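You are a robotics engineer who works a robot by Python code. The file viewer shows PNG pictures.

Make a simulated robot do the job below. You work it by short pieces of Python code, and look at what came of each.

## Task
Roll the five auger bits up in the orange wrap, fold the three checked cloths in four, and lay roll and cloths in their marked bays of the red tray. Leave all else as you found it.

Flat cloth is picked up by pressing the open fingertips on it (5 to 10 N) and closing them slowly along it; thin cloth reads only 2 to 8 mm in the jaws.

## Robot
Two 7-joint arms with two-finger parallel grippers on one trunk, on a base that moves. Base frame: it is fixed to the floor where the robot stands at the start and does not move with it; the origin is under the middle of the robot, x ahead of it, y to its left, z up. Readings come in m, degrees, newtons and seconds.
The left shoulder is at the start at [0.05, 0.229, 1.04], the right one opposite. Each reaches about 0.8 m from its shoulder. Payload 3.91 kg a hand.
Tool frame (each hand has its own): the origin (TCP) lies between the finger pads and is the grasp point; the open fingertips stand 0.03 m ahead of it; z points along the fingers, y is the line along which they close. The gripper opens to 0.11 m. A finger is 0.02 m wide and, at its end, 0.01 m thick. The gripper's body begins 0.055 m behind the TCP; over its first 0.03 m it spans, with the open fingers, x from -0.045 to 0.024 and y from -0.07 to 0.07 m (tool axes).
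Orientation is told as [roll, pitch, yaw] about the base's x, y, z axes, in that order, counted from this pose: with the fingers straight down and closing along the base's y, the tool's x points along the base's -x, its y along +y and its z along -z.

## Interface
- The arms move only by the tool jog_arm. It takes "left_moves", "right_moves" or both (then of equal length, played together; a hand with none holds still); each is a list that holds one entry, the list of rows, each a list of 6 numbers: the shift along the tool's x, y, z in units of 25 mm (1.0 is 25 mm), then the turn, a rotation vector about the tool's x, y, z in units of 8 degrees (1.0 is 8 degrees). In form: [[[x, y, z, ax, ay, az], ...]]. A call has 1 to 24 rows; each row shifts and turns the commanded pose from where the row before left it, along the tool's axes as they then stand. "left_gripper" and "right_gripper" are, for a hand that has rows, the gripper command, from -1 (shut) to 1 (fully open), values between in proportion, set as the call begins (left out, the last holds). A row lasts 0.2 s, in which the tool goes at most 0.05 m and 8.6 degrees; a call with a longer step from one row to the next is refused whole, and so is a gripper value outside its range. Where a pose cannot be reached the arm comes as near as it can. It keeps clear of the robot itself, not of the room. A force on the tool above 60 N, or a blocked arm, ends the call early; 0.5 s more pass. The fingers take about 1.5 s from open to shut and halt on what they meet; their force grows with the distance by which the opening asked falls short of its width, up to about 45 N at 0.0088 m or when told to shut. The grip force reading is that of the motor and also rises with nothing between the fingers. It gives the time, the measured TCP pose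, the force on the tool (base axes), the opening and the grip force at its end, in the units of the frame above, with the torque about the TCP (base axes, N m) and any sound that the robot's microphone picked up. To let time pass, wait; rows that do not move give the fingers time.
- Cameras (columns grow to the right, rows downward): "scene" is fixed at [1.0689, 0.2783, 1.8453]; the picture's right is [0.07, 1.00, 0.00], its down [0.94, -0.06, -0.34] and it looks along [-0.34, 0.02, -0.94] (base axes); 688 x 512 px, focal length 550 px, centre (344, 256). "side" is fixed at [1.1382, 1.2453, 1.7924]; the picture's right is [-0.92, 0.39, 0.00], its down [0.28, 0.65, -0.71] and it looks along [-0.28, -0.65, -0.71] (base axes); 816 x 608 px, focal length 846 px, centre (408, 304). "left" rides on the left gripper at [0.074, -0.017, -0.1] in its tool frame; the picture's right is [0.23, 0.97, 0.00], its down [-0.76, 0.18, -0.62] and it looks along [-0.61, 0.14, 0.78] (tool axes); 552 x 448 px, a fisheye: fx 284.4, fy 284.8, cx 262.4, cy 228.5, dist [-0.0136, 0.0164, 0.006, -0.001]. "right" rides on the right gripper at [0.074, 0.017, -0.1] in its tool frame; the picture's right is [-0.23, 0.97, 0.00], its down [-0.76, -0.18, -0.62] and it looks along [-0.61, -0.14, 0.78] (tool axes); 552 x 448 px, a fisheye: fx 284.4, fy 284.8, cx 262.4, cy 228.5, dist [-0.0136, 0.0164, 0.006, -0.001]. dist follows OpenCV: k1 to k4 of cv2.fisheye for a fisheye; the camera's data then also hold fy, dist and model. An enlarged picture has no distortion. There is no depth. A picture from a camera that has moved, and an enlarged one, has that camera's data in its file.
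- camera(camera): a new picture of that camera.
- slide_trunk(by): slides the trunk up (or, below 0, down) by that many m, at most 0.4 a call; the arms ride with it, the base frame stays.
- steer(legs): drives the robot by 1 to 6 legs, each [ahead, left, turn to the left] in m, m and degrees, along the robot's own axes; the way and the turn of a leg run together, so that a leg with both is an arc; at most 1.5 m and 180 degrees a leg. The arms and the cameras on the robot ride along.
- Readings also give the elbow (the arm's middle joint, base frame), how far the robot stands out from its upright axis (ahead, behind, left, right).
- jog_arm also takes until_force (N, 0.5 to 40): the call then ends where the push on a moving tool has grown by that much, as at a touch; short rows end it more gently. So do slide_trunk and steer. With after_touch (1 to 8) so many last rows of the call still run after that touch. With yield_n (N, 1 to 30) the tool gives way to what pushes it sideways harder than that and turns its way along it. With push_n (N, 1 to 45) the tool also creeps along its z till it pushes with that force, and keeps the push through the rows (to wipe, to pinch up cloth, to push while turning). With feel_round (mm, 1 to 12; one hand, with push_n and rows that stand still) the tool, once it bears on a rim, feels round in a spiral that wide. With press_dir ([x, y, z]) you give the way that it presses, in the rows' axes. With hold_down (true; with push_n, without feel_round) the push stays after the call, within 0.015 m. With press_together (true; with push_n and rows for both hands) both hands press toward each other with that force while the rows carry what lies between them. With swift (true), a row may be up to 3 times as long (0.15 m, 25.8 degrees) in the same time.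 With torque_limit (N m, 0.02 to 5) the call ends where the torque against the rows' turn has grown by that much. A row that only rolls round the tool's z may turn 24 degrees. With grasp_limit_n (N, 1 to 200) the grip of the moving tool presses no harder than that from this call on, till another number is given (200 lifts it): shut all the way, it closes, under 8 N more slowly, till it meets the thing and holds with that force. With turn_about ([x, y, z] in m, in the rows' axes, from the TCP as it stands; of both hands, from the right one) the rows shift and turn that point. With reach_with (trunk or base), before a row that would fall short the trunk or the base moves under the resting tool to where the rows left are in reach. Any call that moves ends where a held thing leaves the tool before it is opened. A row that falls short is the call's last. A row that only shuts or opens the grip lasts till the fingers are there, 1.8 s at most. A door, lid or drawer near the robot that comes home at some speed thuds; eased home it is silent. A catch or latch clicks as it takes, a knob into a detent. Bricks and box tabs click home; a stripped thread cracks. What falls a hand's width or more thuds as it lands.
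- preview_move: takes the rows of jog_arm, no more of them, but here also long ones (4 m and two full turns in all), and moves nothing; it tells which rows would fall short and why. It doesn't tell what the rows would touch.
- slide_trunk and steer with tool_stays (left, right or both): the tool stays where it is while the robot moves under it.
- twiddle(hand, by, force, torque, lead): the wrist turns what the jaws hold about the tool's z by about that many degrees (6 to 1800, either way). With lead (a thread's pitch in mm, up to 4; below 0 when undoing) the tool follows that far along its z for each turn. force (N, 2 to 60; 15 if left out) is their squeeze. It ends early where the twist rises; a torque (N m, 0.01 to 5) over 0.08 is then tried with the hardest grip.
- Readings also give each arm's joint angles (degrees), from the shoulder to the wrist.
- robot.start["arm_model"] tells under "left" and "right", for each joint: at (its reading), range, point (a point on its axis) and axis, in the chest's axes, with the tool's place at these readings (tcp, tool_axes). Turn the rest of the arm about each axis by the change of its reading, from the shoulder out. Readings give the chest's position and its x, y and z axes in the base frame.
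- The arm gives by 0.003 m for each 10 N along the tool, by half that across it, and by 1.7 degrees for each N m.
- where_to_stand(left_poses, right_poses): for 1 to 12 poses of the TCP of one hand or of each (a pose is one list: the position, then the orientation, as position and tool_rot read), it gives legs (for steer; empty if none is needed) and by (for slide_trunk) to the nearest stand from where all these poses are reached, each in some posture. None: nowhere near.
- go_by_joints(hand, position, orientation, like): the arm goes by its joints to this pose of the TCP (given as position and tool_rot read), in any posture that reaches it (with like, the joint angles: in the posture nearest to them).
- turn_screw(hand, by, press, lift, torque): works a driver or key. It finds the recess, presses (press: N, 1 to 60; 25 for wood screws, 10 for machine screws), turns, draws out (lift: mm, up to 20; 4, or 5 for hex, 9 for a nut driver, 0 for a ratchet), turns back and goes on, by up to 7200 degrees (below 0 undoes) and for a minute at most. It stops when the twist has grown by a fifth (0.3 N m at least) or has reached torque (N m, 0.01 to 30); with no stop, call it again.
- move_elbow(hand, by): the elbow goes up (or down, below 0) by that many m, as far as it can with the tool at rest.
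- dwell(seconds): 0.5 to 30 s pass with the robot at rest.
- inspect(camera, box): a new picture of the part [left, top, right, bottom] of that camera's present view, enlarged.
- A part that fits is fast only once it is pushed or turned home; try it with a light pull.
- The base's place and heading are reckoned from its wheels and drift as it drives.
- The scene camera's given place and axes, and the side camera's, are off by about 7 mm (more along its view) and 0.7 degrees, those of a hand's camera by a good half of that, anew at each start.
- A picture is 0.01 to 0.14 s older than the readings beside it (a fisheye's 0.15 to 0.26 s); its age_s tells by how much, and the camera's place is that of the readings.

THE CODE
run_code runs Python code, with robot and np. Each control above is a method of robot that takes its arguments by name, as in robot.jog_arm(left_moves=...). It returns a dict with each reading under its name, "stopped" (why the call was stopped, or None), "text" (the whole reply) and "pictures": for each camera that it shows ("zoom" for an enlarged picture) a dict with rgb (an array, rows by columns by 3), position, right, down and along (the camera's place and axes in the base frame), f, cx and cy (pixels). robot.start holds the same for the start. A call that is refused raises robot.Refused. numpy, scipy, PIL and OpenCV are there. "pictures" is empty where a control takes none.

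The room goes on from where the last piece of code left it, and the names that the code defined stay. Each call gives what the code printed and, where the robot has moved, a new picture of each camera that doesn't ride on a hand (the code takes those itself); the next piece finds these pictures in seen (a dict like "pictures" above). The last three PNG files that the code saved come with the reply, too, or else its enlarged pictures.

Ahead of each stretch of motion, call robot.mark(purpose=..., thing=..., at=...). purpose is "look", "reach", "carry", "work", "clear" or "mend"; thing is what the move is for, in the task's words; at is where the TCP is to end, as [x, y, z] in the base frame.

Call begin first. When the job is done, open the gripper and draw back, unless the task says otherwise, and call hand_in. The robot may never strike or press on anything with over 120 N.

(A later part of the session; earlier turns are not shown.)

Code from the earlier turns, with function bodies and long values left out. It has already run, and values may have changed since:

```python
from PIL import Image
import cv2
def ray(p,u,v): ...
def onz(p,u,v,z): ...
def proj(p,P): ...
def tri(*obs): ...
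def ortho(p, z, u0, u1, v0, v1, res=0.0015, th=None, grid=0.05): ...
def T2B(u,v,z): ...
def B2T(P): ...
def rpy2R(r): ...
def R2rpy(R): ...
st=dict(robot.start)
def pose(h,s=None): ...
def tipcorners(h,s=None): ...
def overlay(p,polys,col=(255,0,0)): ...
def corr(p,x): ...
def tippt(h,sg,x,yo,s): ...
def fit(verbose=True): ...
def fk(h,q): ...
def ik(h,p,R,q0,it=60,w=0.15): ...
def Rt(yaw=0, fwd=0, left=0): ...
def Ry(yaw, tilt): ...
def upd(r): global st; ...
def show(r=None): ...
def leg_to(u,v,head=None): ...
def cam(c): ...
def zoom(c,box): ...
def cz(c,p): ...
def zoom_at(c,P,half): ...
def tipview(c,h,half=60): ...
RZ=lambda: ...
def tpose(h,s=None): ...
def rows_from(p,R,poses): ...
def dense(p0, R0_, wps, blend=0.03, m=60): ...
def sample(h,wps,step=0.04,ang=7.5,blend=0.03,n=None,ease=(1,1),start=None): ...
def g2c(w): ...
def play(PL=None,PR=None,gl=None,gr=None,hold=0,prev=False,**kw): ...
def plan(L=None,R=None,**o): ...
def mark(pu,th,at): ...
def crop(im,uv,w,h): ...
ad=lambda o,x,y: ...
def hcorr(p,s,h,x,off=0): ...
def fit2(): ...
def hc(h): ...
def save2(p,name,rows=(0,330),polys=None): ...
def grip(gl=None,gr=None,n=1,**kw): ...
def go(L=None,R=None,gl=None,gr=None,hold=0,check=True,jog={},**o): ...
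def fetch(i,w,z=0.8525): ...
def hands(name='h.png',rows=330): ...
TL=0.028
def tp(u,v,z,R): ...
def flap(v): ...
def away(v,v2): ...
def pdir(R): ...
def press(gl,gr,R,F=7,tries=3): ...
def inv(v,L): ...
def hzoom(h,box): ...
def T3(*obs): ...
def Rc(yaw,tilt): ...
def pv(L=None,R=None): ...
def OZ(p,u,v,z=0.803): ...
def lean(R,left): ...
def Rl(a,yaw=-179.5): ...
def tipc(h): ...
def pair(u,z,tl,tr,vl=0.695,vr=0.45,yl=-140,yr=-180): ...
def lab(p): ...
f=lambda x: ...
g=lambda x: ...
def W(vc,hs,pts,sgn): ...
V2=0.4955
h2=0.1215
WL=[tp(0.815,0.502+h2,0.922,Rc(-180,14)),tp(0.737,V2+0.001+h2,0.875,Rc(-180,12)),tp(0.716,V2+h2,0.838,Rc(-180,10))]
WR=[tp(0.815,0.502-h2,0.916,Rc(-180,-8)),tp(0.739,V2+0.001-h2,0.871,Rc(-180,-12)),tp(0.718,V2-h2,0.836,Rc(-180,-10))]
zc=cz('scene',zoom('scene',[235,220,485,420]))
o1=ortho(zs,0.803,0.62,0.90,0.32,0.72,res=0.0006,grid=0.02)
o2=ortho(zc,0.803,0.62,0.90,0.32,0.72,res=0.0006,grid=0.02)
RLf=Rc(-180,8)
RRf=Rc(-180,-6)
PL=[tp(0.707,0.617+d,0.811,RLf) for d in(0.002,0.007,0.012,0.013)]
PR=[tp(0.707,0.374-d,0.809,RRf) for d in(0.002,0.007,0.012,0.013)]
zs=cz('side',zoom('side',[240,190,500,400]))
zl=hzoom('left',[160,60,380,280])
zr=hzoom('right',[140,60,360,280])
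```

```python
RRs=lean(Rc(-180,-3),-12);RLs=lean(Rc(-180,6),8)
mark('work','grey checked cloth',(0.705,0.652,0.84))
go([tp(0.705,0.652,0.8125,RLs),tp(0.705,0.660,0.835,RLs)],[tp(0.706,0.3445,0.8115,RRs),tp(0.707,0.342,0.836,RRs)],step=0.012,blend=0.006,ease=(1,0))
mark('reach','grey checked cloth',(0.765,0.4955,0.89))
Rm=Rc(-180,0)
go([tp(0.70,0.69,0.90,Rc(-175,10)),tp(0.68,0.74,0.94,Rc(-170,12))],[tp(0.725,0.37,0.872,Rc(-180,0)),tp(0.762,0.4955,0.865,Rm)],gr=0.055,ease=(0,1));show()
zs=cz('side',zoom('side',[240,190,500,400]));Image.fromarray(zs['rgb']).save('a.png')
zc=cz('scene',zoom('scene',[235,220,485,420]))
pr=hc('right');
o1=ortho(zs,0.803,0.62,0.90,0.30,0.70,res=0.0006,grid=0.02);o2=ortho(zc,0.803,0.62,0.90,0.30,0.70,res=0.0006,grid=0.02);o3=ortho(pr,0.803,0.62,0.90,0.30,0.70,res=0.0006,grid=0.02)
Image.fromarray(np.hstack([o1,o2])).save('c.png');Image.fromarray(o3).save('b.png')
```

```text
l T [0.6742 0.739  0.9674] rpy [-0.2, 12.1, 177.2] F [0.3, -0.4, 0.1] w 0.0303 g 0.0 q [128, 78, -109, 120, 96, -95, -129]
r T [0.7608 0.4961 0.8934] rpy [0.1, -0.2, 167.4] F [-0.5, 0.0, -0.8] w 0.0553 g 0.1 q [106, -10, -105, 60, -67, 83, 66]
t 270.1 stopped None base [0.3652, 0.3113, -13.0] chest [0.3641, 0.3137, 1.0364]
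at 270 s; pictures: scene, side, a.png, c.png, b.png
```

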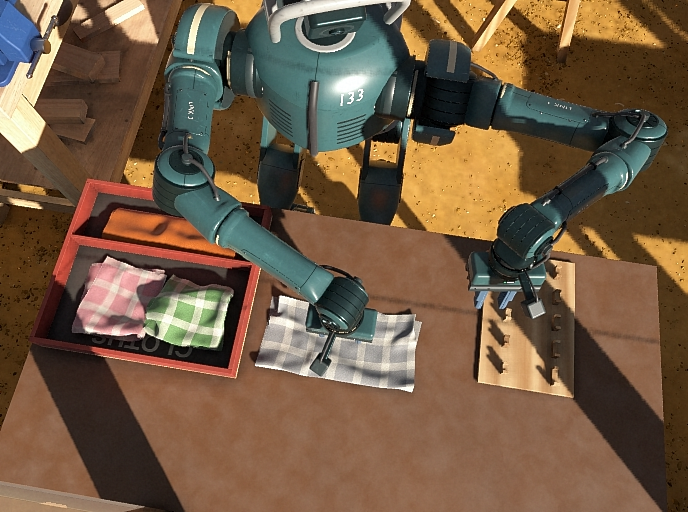

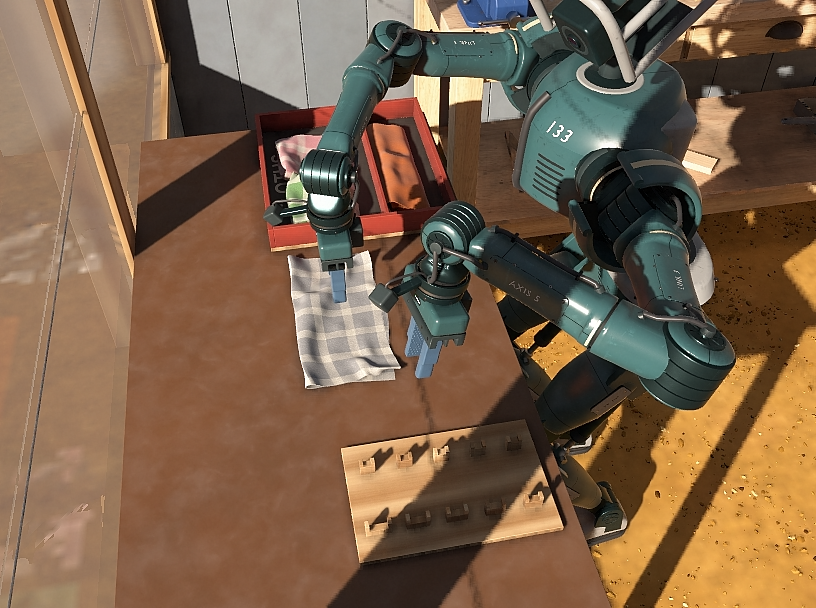

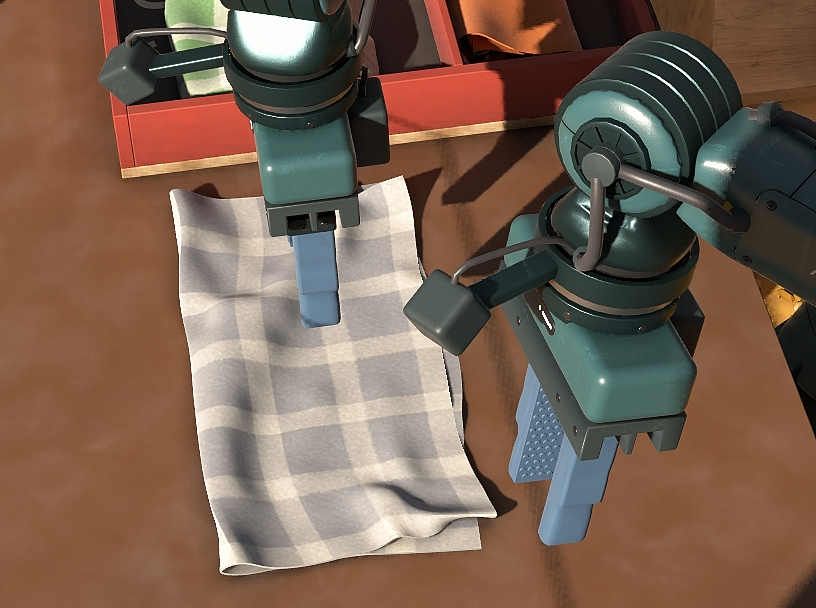

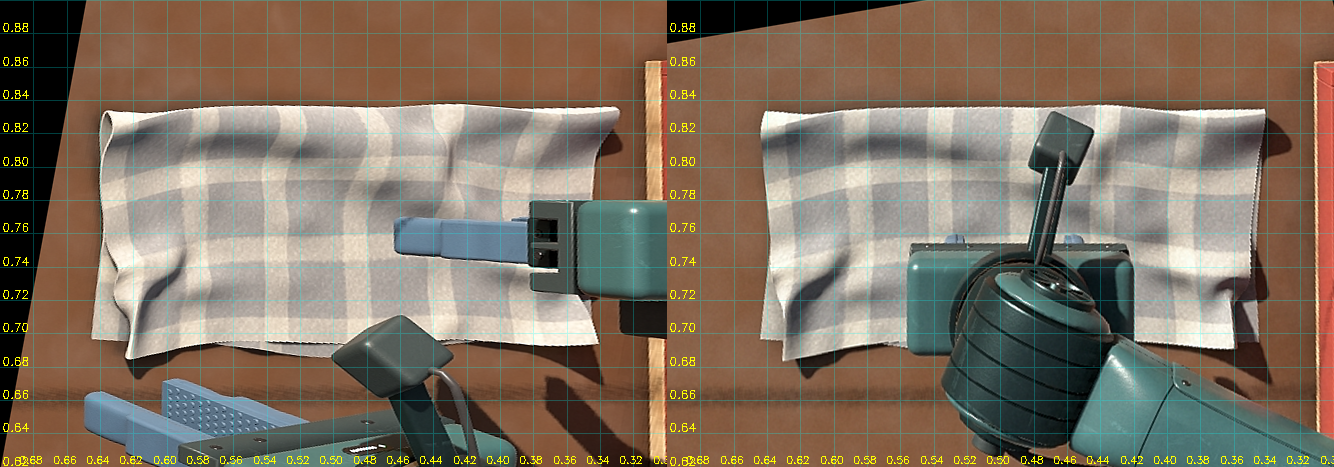

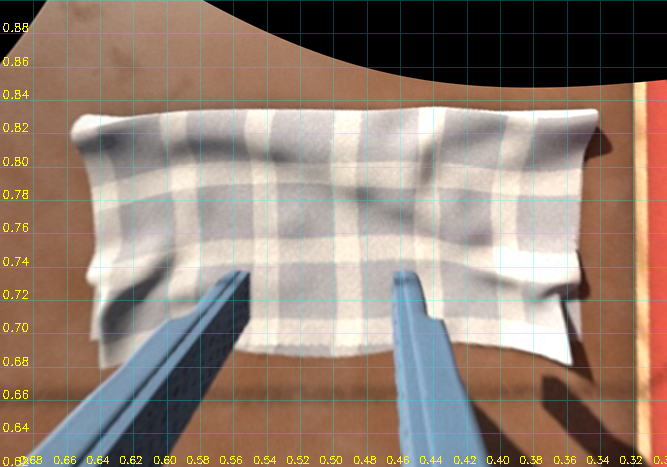

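```python
zc=cz('scene',zoom('scene',[60,240,250,370]));Image.fromarray(zc['rgb']).save('a.png')
zr=hzoom('right',[390,40,550,220]);Image.fromarray(cv2.resize(zr['rgb'],None,fx=1.4,fy=1.4,interpolation=cv2.INTER_CUBIC)).save('b.png')
zl=hzoom('left',[410,90,530,210]);Image.fromarray(cv2.resize(zl['rgb'],None,fx=1.4,fy=1.4,interpolation=cv2.INTER_CUBIC)).save('c.png')
```

```text
at 270 s; pictures: a.png, b.png, c.png
```

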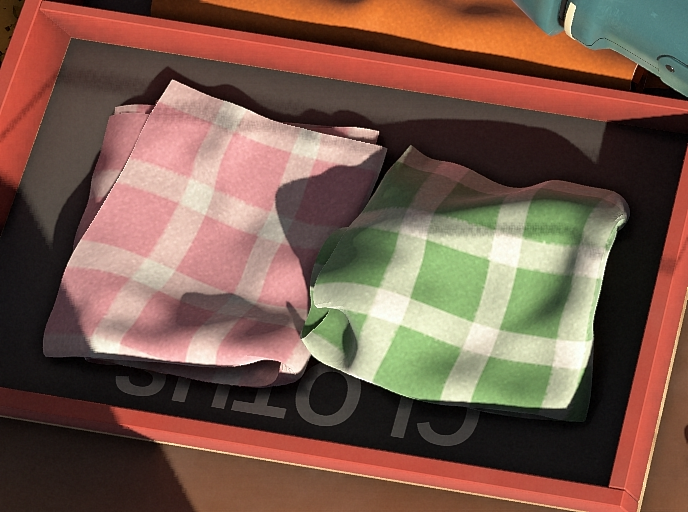

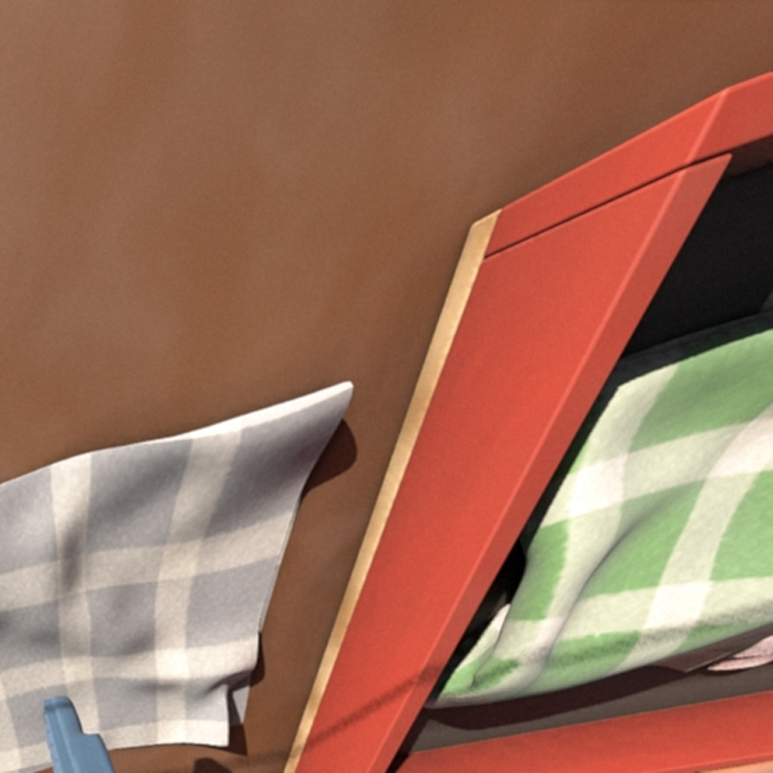

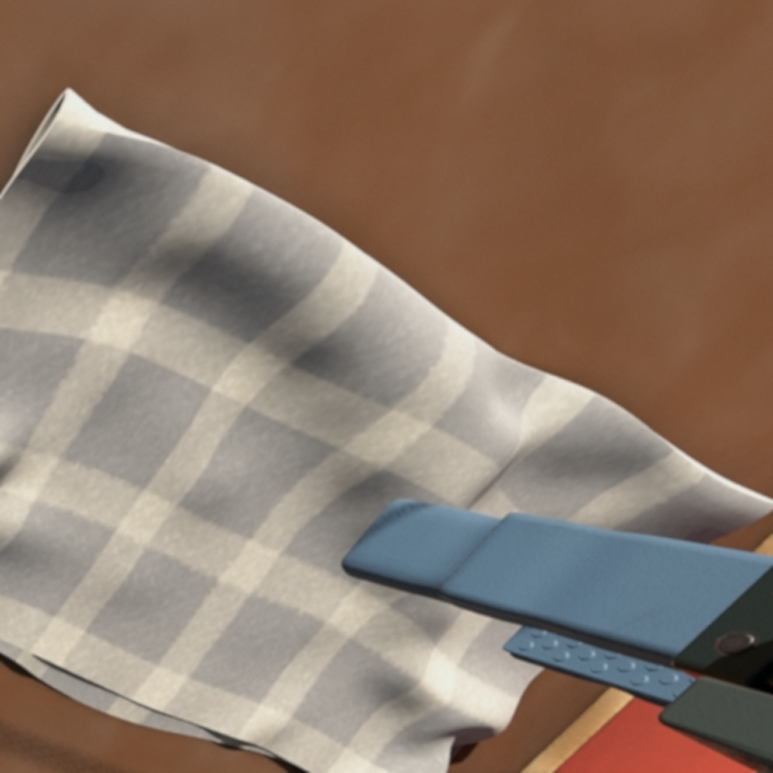

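```python
for nm,a,b in[('A',(573,357),(598,487)),('B',(483,342),(765,425)),('D',(505,247),(680,603)),('E',(587,262),(530,635))]:
    print(nm,T3((zc,)+a,(zr,b[0]/1.4,b[1]/1.4)))
zs=cz('side',zoom('side',[250,110,390,240]));Image.fromarray(zs['rgb']).save('a.png')
```

```text
A (array([0.788 , 0.2641, 0.8275]), np.float64(0.0012))
B (array([0.7903, 0.2144, 0.822 ]), np.float64(0.0019))
D (array([0.7401, 0.2174, 0.8384]), np.float64(0.0))
E (array([0.7382, 0.2611, 0.8344]), np.float64(0.0017))
at 270 s; pictures: a.png
```

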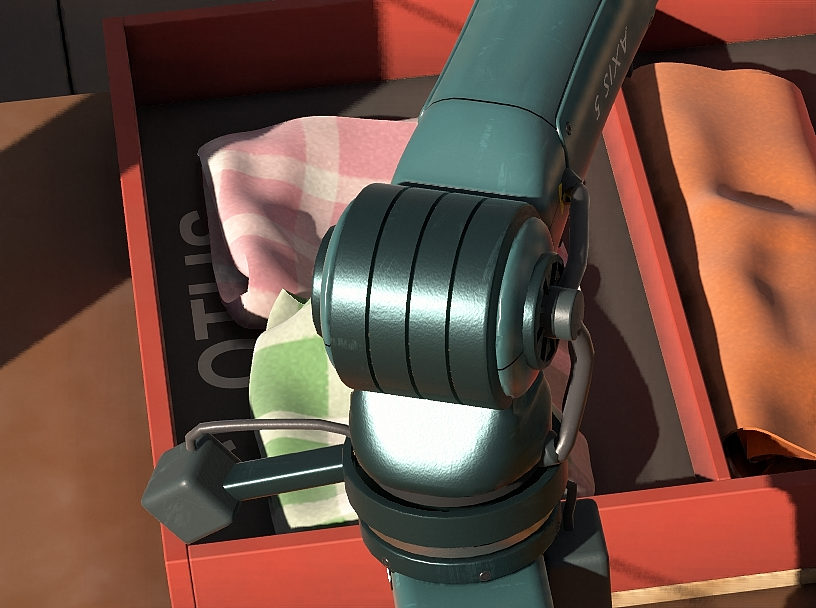

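```python
mark('reach','grey checked cloth',(0.765,0.494,0.832))
go(R=[tp(0.765,0.494,0.8095,Rm)],step=0.025)
press(None,0.055,Rm,F=7);show()
grip(gr=0,n=5,push_n=7,grasp_limit_n=30);show()
zs=cz('side',zoom('side',[240,190,500,400]));Image.fromarray(zs['rgb']).save('a.png')
pr=hc('right');save2(pr,'b.png')
```

```text
l T [0.674  0.7389 0.9673] rpy [-0.2, 12.1, 177.2] F [0.3, -0.3, -0.1] w 0.0303 g 0.1 q [128, 78, -109, 120, 96, -95, -129]
r T [0.7658 0.4937 0.8283] rpy [0.0, 0.4, 166.9] F [0.1, -0.4, 4.8] w 0.0553 g 0.1 q [100, -10, -110, 61, -71, 76, 68]
t 272.5 stopped None base [0.3652, 0.3113, -13.0] chest [0.3637, 0.3139, 1.0365]
l T [0.6739 0.7388 0.9673] rpy [-0.2, 12.1, 177.2] F [0.5, -0.3, -0.1] w 0.0303 g 0.0 q [128, 78, -109, 120, 96, -95, -129]
r T [0.766  0.4942 0.8286] rpy [-0.1, 0.5, 167.2] F [-0.9, -0.7, 7.4] w 0.0032 g 27.9 q [100, -10, -109, 61, -71, 76, 67]
t 275.7 stopped None base [0.3652, 0.3113, -13.0] chest [0.3636, 0.3138, 1.0364]
at 276 s; pictures: scene, side, a.png, b.png
```

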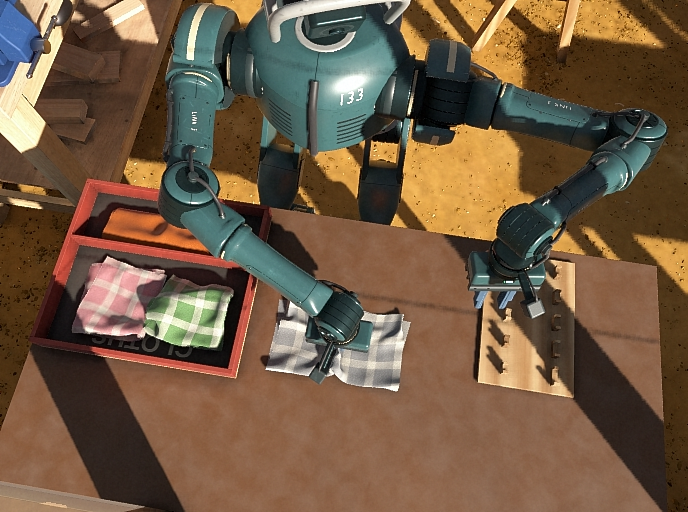

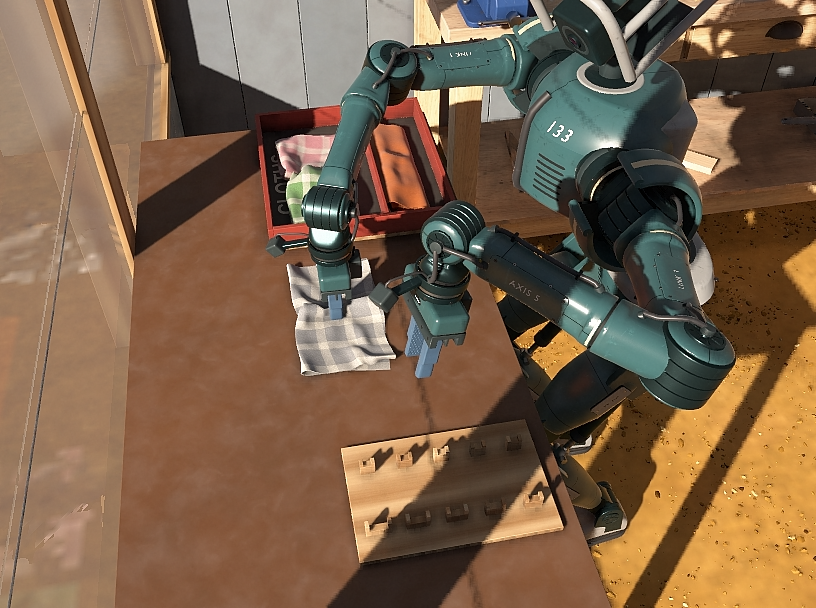

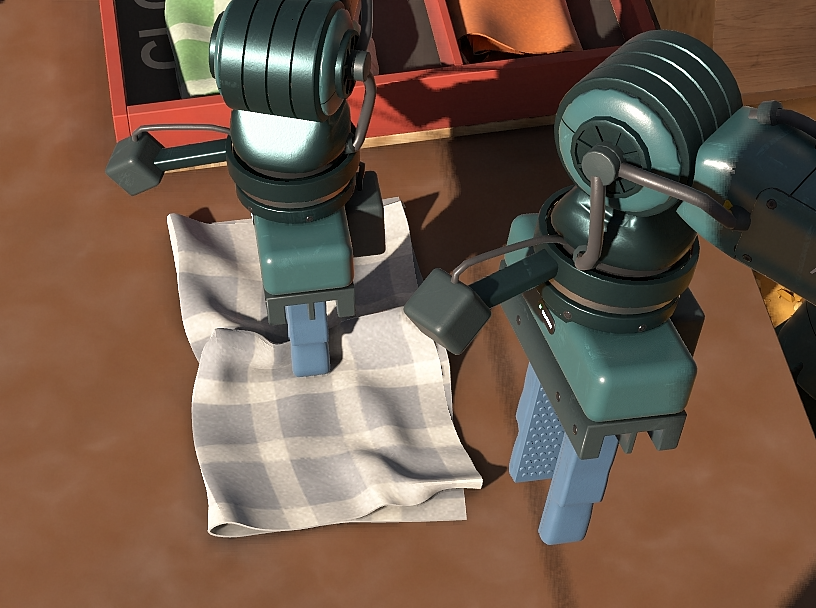

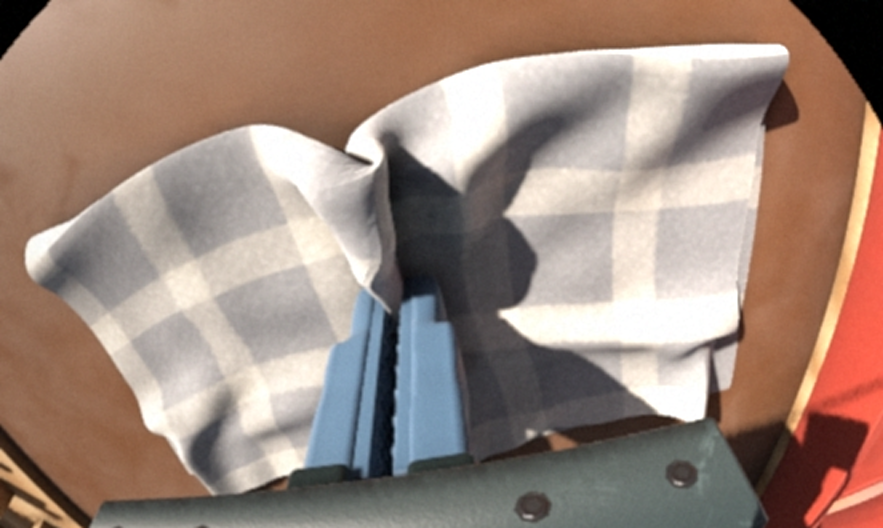

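```python
U=0.746
W1=[tp(0.765,0.494,0.93,Rc(-178,0)),tp(0.762,0.46,1.02,Rc(-155,0))]
W2=[tp(0.755,0.25,1.03,Rl(-10,-80)),tp(U,0.0,1.0,Rl(-25,0))]
W3=[tp(U,0.008,0.935,Rl(-36,0)),tp(U,0.06,0.885,Rl(-42,0)),tp(U,0.093,0.852,Rl(-45,0))]
P=sample('right',W1+W2+W3,n=24);print(pv(None,P))
mark('carry','grey checked cloth',(0.762,0.46,1.048))
go(R=W1,step=0.028,hold=2);show()
zs=cz('side',zoom('side',[240,150,450,340]));Image.fromarray(zs['rgb']).save('a.png')
zc=cz('scene',zoom('scene',[215,200,435,400]));Image.fromarray(zc['rgb']).save('b.png')
pl,pr=hands('h.png',rows=400)
```

```text
every row is in reach
l T [0.6743 0.739  0.967 ] rpy [-0.2, 12.0, 177.2] F [0.4, -0.1, -0.6] w 0.0303 g 0.0 q [128, 78, -109, 120, 96, -95, -129]
r T [0.7628 0.4601 1.0448] rpy [0.0, -0.2, -167.9] F [-0.1, -0.2, -0.7] w 0.0032 g 28.0 q [117, -6, -94, 54, -63, 100, 37]
t 278.2 stopped None base [0.3652, 0.3113, -13.0] chest [0.3641, 0.3139, 1.0364]
at 279 s; pictures: scene, side, a.png, b.png, h.png
```

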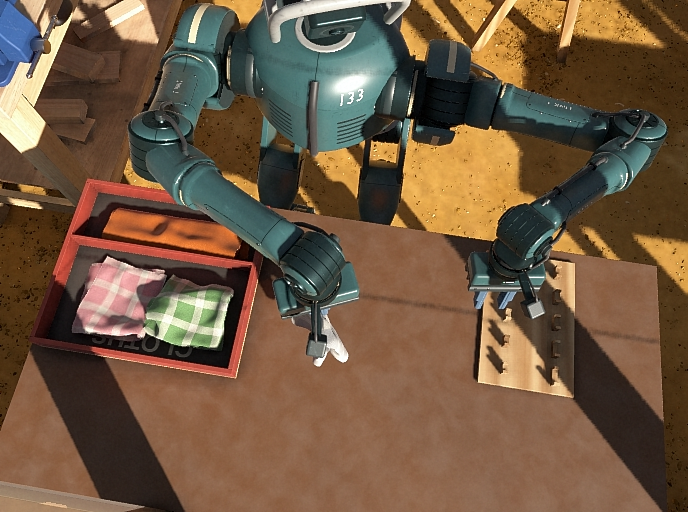

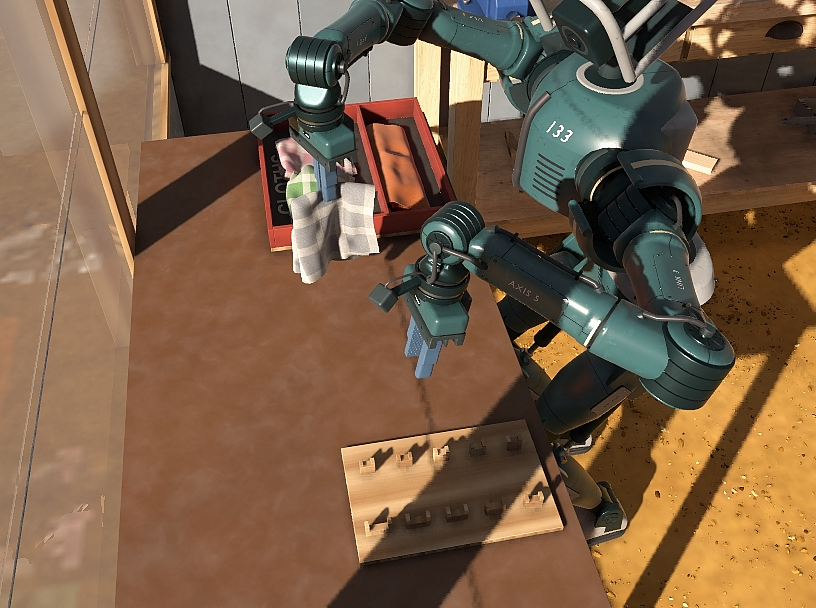

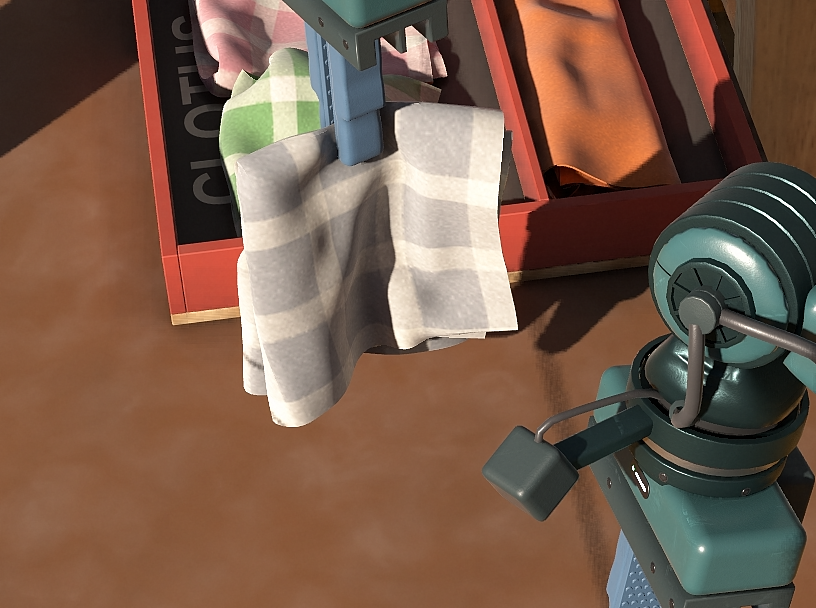

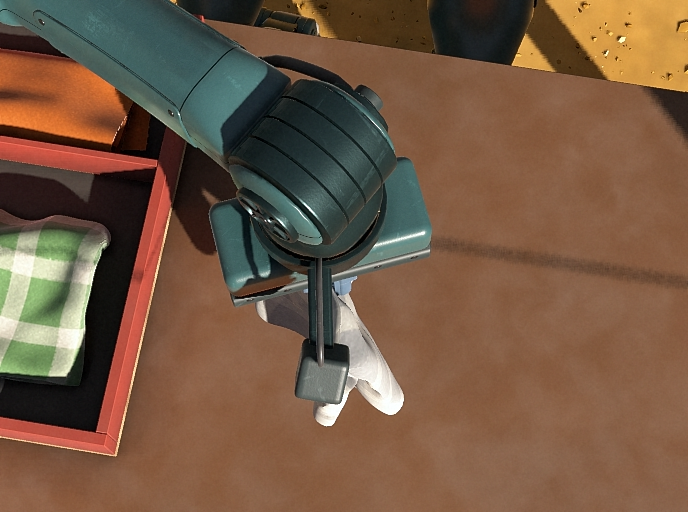

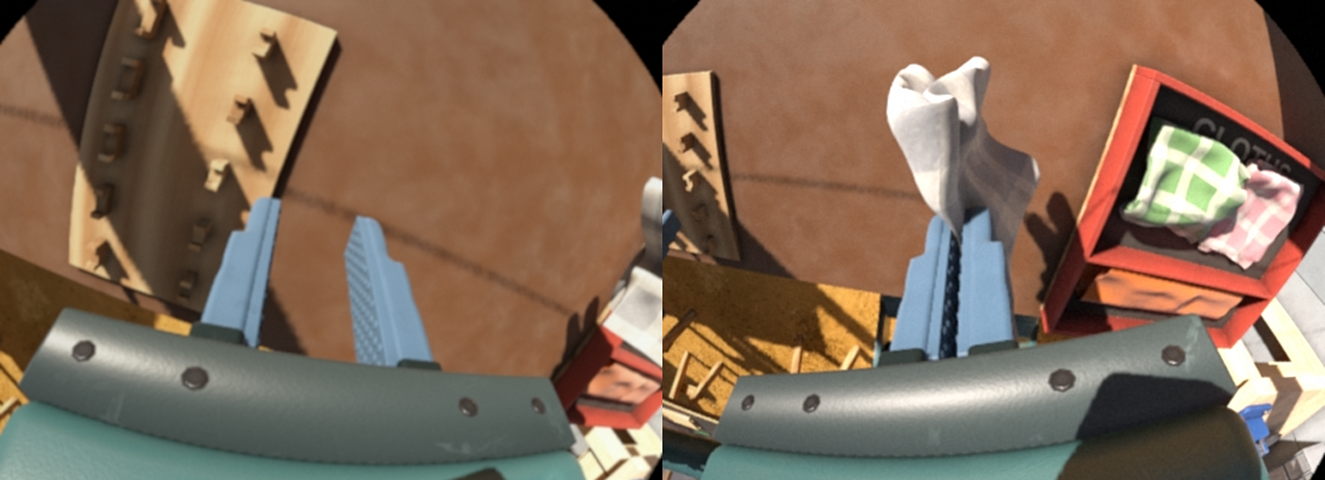

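```python
p,R=tpose('right');tip=p+TL*R[:,2];print(tip)
def loc(X): return (R.T@(np.array(X)-tip)).round(3)
for nm,obs in[('far L',[(zc,398,408),(zs,285,425)]),('far R',[(zc,325,424),(zs,247,392)]),('flare',[(zc,260,305),(pr,310,135)])]:
    X,e=T3(*obs);print(nm,X,e,loc(X))
zl=hzoom('left',[470,120,552,300]);zr=hzoom('right',[160,30,340,210])
print(zl['rgb'].shape)
Image.fromarray(np.hstack([zl['rgb'],zr['rgb']])).save('a.png')
```

```text
[0.7627 0.4601 1.0168]
far L [0.8111 0.5107 0.9007] 0.0004 [ 0.066 -0.026  0.116]
far R [0.827  0.463  0.8819] 0.0004 [0.06  0.024 0.135]
flare [0.7488 0.4005 0.8659] 0.0004 [-0.037  0.048  0.151]
(552, 552, 3)
at 280 s; pictures: a.png
```

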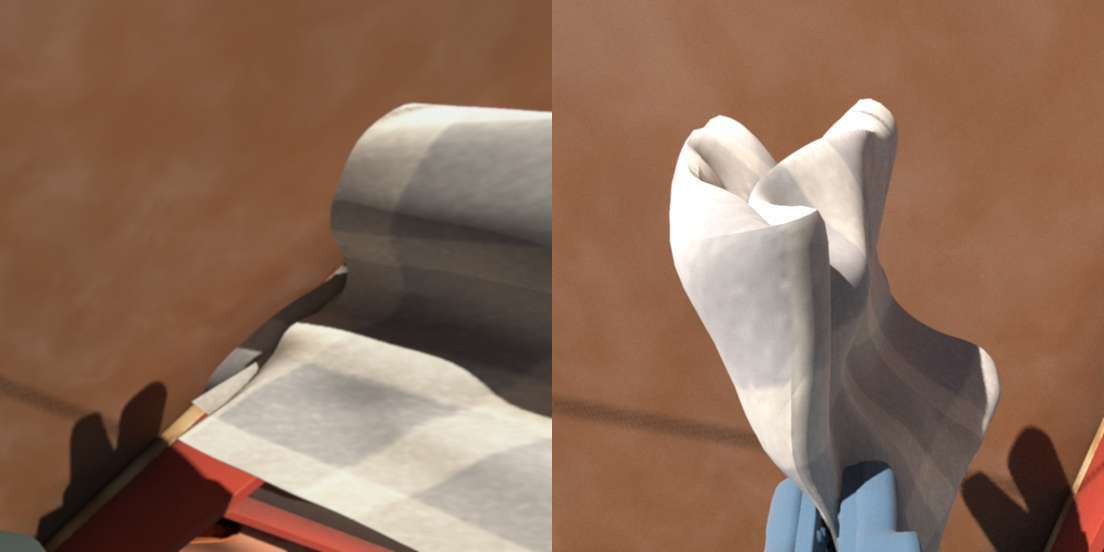

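```python
W2=[tp(0.755,0.25,1.035,Rl(-10,-80)),tp(U,-0.005,0.995,Rl(-28,0))]
P=sample('right',W2,ang=7.8);print(len(P))
mark('carry','grey checked cloth',(U,0.11,0.872))
go(R=W2,ang=7.8,hold=1 if len(P)<24 else 0);show()
zs=cz('side',zoom('side',[230,40,430,240]));Image.fromarray(zs['rgb']).save('a.png')
zc=cz('scene',zoom('scene',[0,190,240,390]));Image.fromarray(zc['rgb']).save('b.png')
pr=hc('right');save2(pr,'c.png')
```

```text
22
l T [0.6744 0.7389 0.9669] rpy [-0.2, 12.0, 177.2] F [0.1, -0.3, -0.2] w 0.0303 g 0.1 q [128, 78, -109, 120, 96, -95, -129]
r T [0.747  0.0076 1.0186] rpy [-28.1, 0.1, -12.8] F [1.2, -0.8, -1.2] w 0.0032 g 28.1 q [134, 50, -124, 95, -86, 106, -147]
t 284.7 stopped None base [0.3652, 0.3113, -13.0] chest [0.3642, 0.3137, 1.0374]
at 285 s; pictures: scene, side, a.png, b.png, c.png
```

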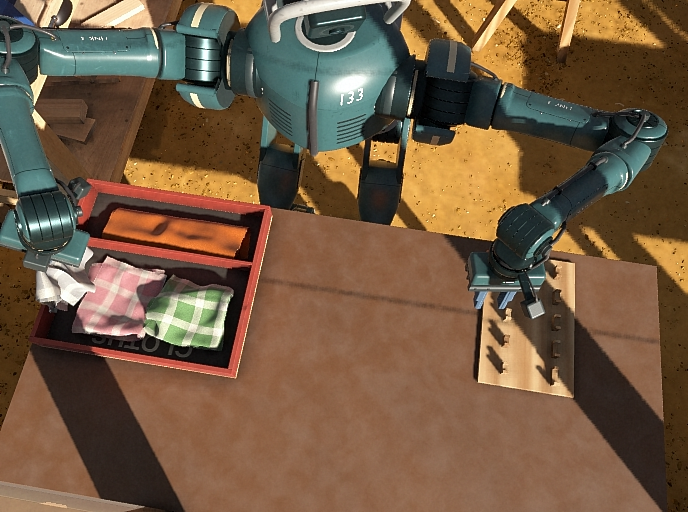

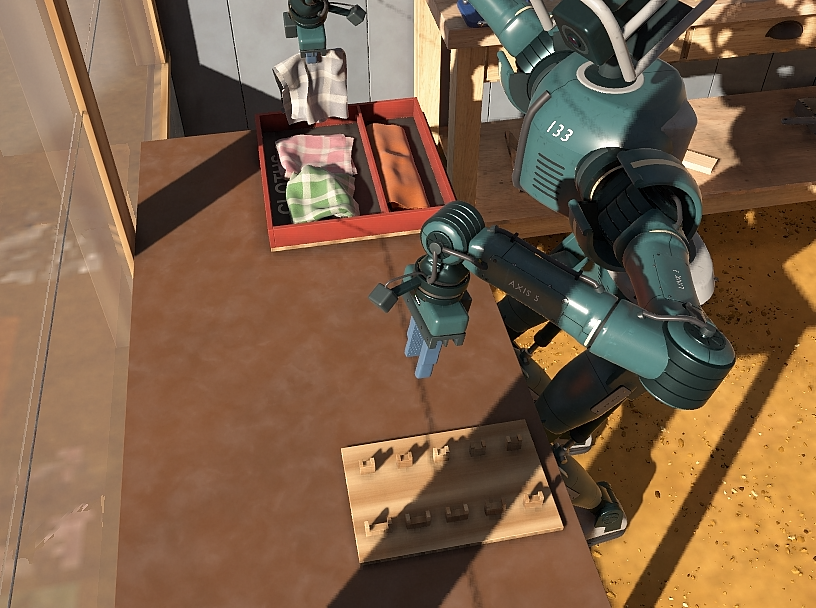

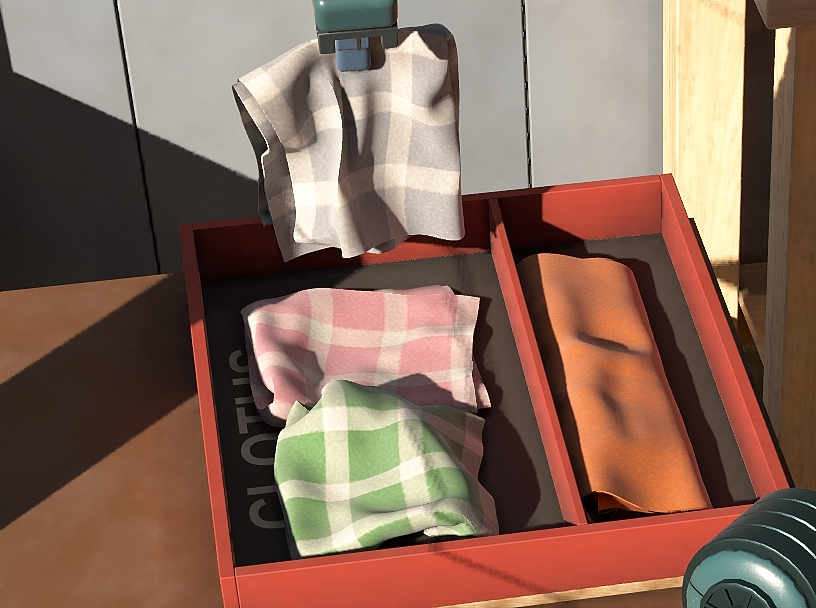

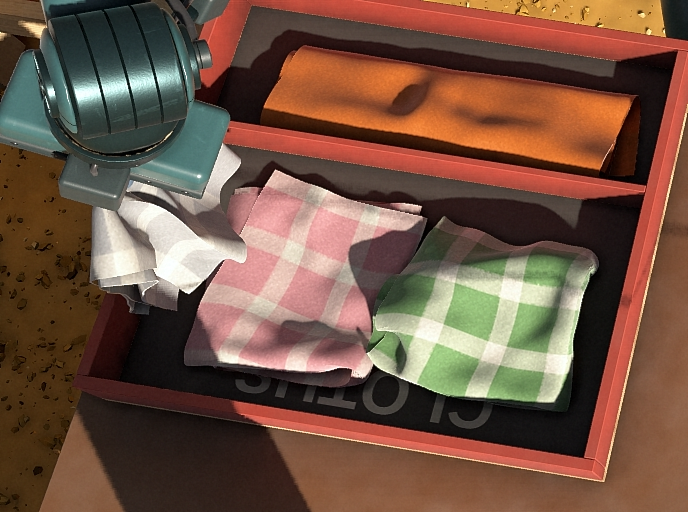

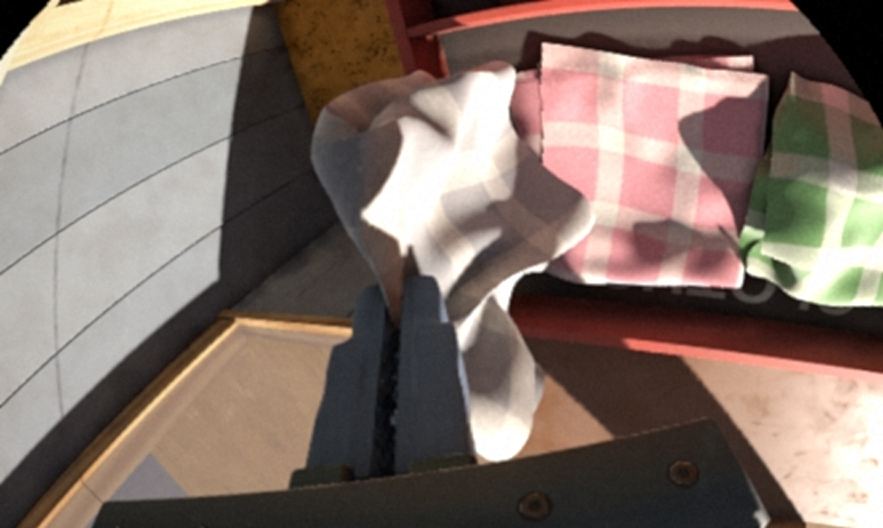

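```python
p,R=tpose('right');print(p+TL*R[:,2])
for nm,obs in[('flute',[(zc,245,258),(zs,350,257),(pr,370,131)]),('near under',[(zc,238,160),(zs,463,238),(pr,320,42)]),('far under',[(zc,177,309),(zs,284,261)]),('far top',[(zc,134,313),(zs,262,222)]),('spine far',[(zc,92,280),(zs,233,86)]),
   ('pink near-right top',[(zc,276,171),(zs,449,287),(pr,339,27)]),('pink far-right',[(zc,186,362),(zs,243,306)]),('pink near-left top',[(zc,424,219),(pr,479,47)]),('pink mid',[(zc,297,250),(zs,392,332)]),('green near right',[(zc,444,217),(zs,484,418),(pr,495,46)]),('green far right',[(zc,367,353),(zs,293,401)])]:
    print(nm,*T3(*obs))
```

```text
[ 0.7469 -0.0056  0.9939]
flute [0.76   0.0361 0.8789] 0.0008
near under [0.6848 0.     0.8629] 0.0028
far under [ 0.8001 -0.0129  0.8503] 0.001
far top [ 0.8114 -0.0315  0.8698] 0.0008
spine far [0.8175 0.0022 0.9888] 0.0027
pink near-right top [0.6837 0.0124 0.8333] 0.0113
pink far-right [ 0.8315 -0.0083  0.8214] 0.0001
pink near-left top [0.6944 0.132  0.8196] 0.001
pink mid [0.7367 0.0482 0.8273] 0.0009
green near right [0.691  0.1466 0.8217] 0.0021
green far right [0.8066 0.127  0.8371] 0.0014
at 285 s; pictures: none, as the robot has not moved
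```

```python
U=0.749
W3=[tp(U,-0.06,1.004,Rl(-26,0)),tp(U,-0.113,0.985,Rl(-25,0)),tp(U,-0.108,0.944,Rl(-27,0)),tp(U,-0.04,0.938,Rl(-33,0)),tp(U,0.02,0.921,Rl(-39,0)),tp(U,0.062,0.892,Rl(-43,0)),tp(U,0.097,0.853,Rl(-45,0))]
P=sample('right',W3,step=0.022,blend=0.02);print(len(P),B2T(np.array(st['right_elbow'])).round(3))
mark('carry','grey checked cloth',(U,0.117,0.873))
go(R=W3,step=0.022,blend=0.02,hold=1);show();print(B2T(np.array(st['right_elbow'])).round(3))
zs=cz('side',zoom('side',[230,60,430,240]));Image.fromarray(zs['rgb']).save('a.png')
zc=cz('scene',zoom('scene',[20,220,240,390]));Image.fromarray(zc['rgb']).save('b.png')
pr=hc('right');save2(pr,'c.png')
```

```text
19 [ 0.496 -0.068  1.178]
l T [0.6744 0.7389 0.967 ] rpy [-0.2, 12.0, 177.2] F [0.6, -0.1, -0.1] w 0.0303 g 0.1 q [128, 78, -109, 120, 96, -95, -129]
r T [0.7486 0.1177 0.8738] rpy [-44.9, -0.1, -12.8] F [2.1, -1.9, -1.0] w 0.0032 g 27.5 q [114, 28, -127, 99, -93, 103, -117]
t 289.4 stopped None base [0.3652, 0.3113, -13.0] chest [0.3641, 0.3139, 1.0366]
[0.598 0.026 1.138]
at 290 s; pictures: scene, side, a.png, b.png, c.png
```

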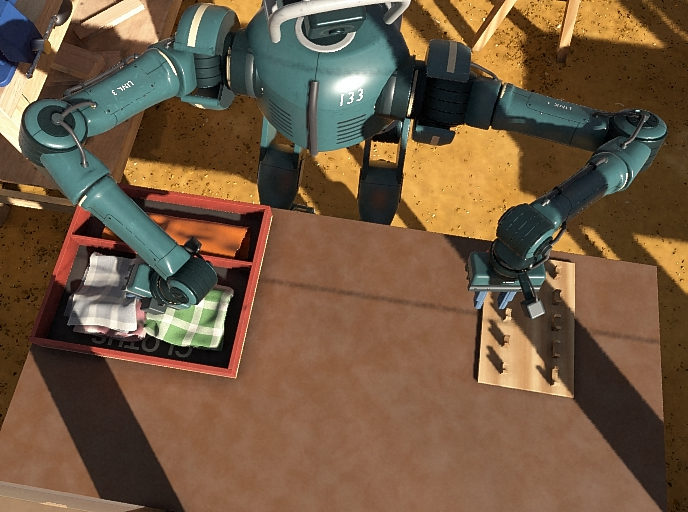

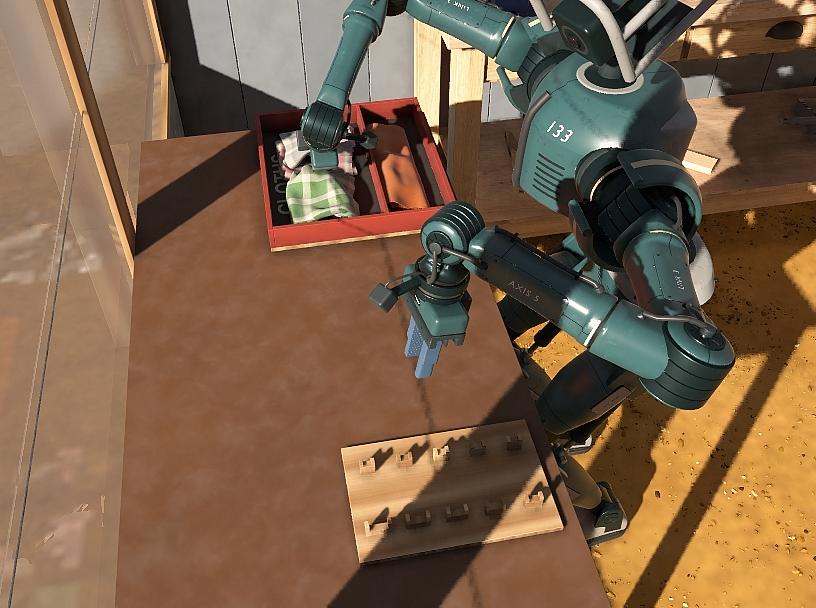

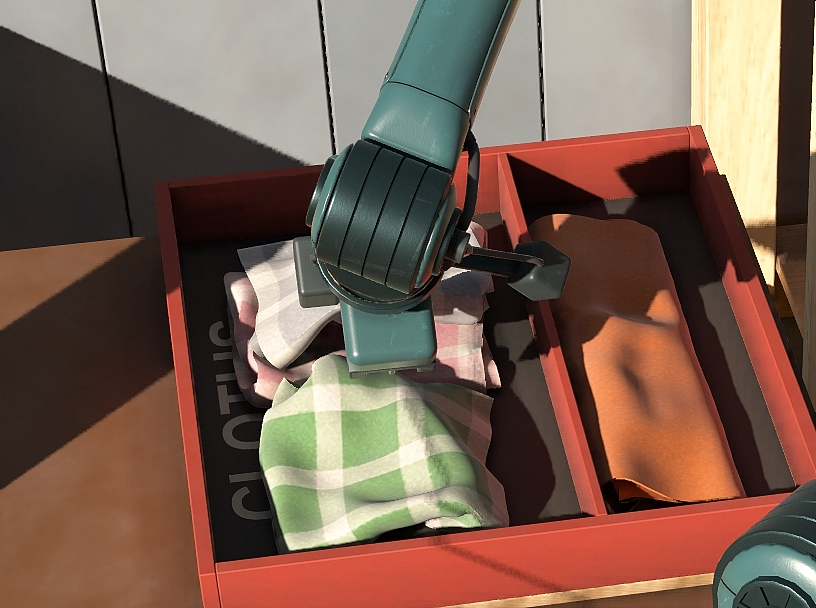

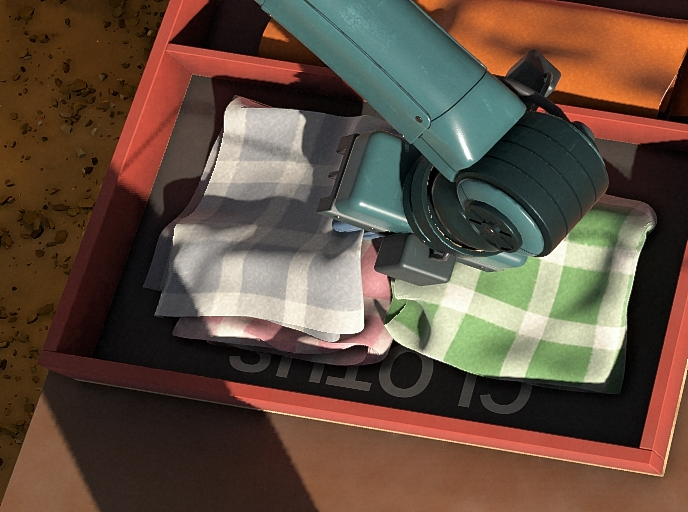

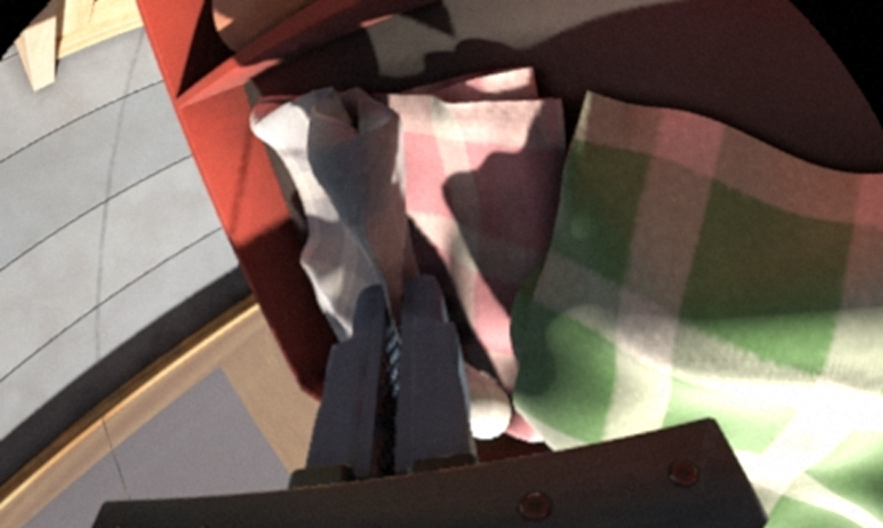

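```python
Rf=Rl(-44,0)
mark('carry','grey checked cloth',(U,0.125,0.865))
go(R=[tp(U,0.106,0.845,Rf)],step=0.012)
mark('clear','grey checked cloth',(U,0.2,0.95))
grip(gr=0.022,n=1);show()
d=-Rf[:,2];t0=np.array([U,0.106,0.845])
go(R=[tp(*(t0+0.045*d),Rf),tp(U,0.185,0.945,Rl(-22,0))],step=0.028,hold=1);show()
zs=cz('side',zoom('side',[230,80,430,240]));Image.fromarray(zs['rgb']).save('a.png')
zc=cz('scene',zoom('scene',[20,220,250,390]));Image.fromarray(zc['rgb']).save('b.png')
pr=hc('right');save2(pr,'c.png')
```

```text
l T [0.6743 0.739  0.967 ] rpy [-0.2, 12.0, 177.2] F [0.3, -0.2, -0.3] w 0.0303 g 0.1 q [128, 78, -109, 120, 96, -95, -129]
r T [0.7487 0.1255 0.8646] rpy [-43.9, 0.0, -12.9] F [2.5, -1.6, -1.1] w 0.0223 g 0.2 q [112, 27, -126, 99, -92, 102, -116]
t 291.0 stopped None base [0.3652, 0.3113, -13.0] chest [0.3641, 0.3139, 1.0366]
l T [0.6743 0.739  0.9669] rpy [-0.2, 12.0, 177.2] F [0.4, -0.1, -0.5] w 0.0303 g 0.1 q [128, 78, -109, 120, 97, -95, -129]
r T [0.7494 0.1959 0.9716] rpy [-22.2, 0.0, -12.4] F [0.9, -0.7, -1.0] w 0.0223 g 0.2 q [121, 29, -111, 95, -76, 103, -122]
t 292.9 stopped None base [0.3652, 0.3113, -13.0] chest [0.3641, 0.3137, 1.0355]
at 293 s; pictures: scene, side, a.png, b.png, c.png
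```

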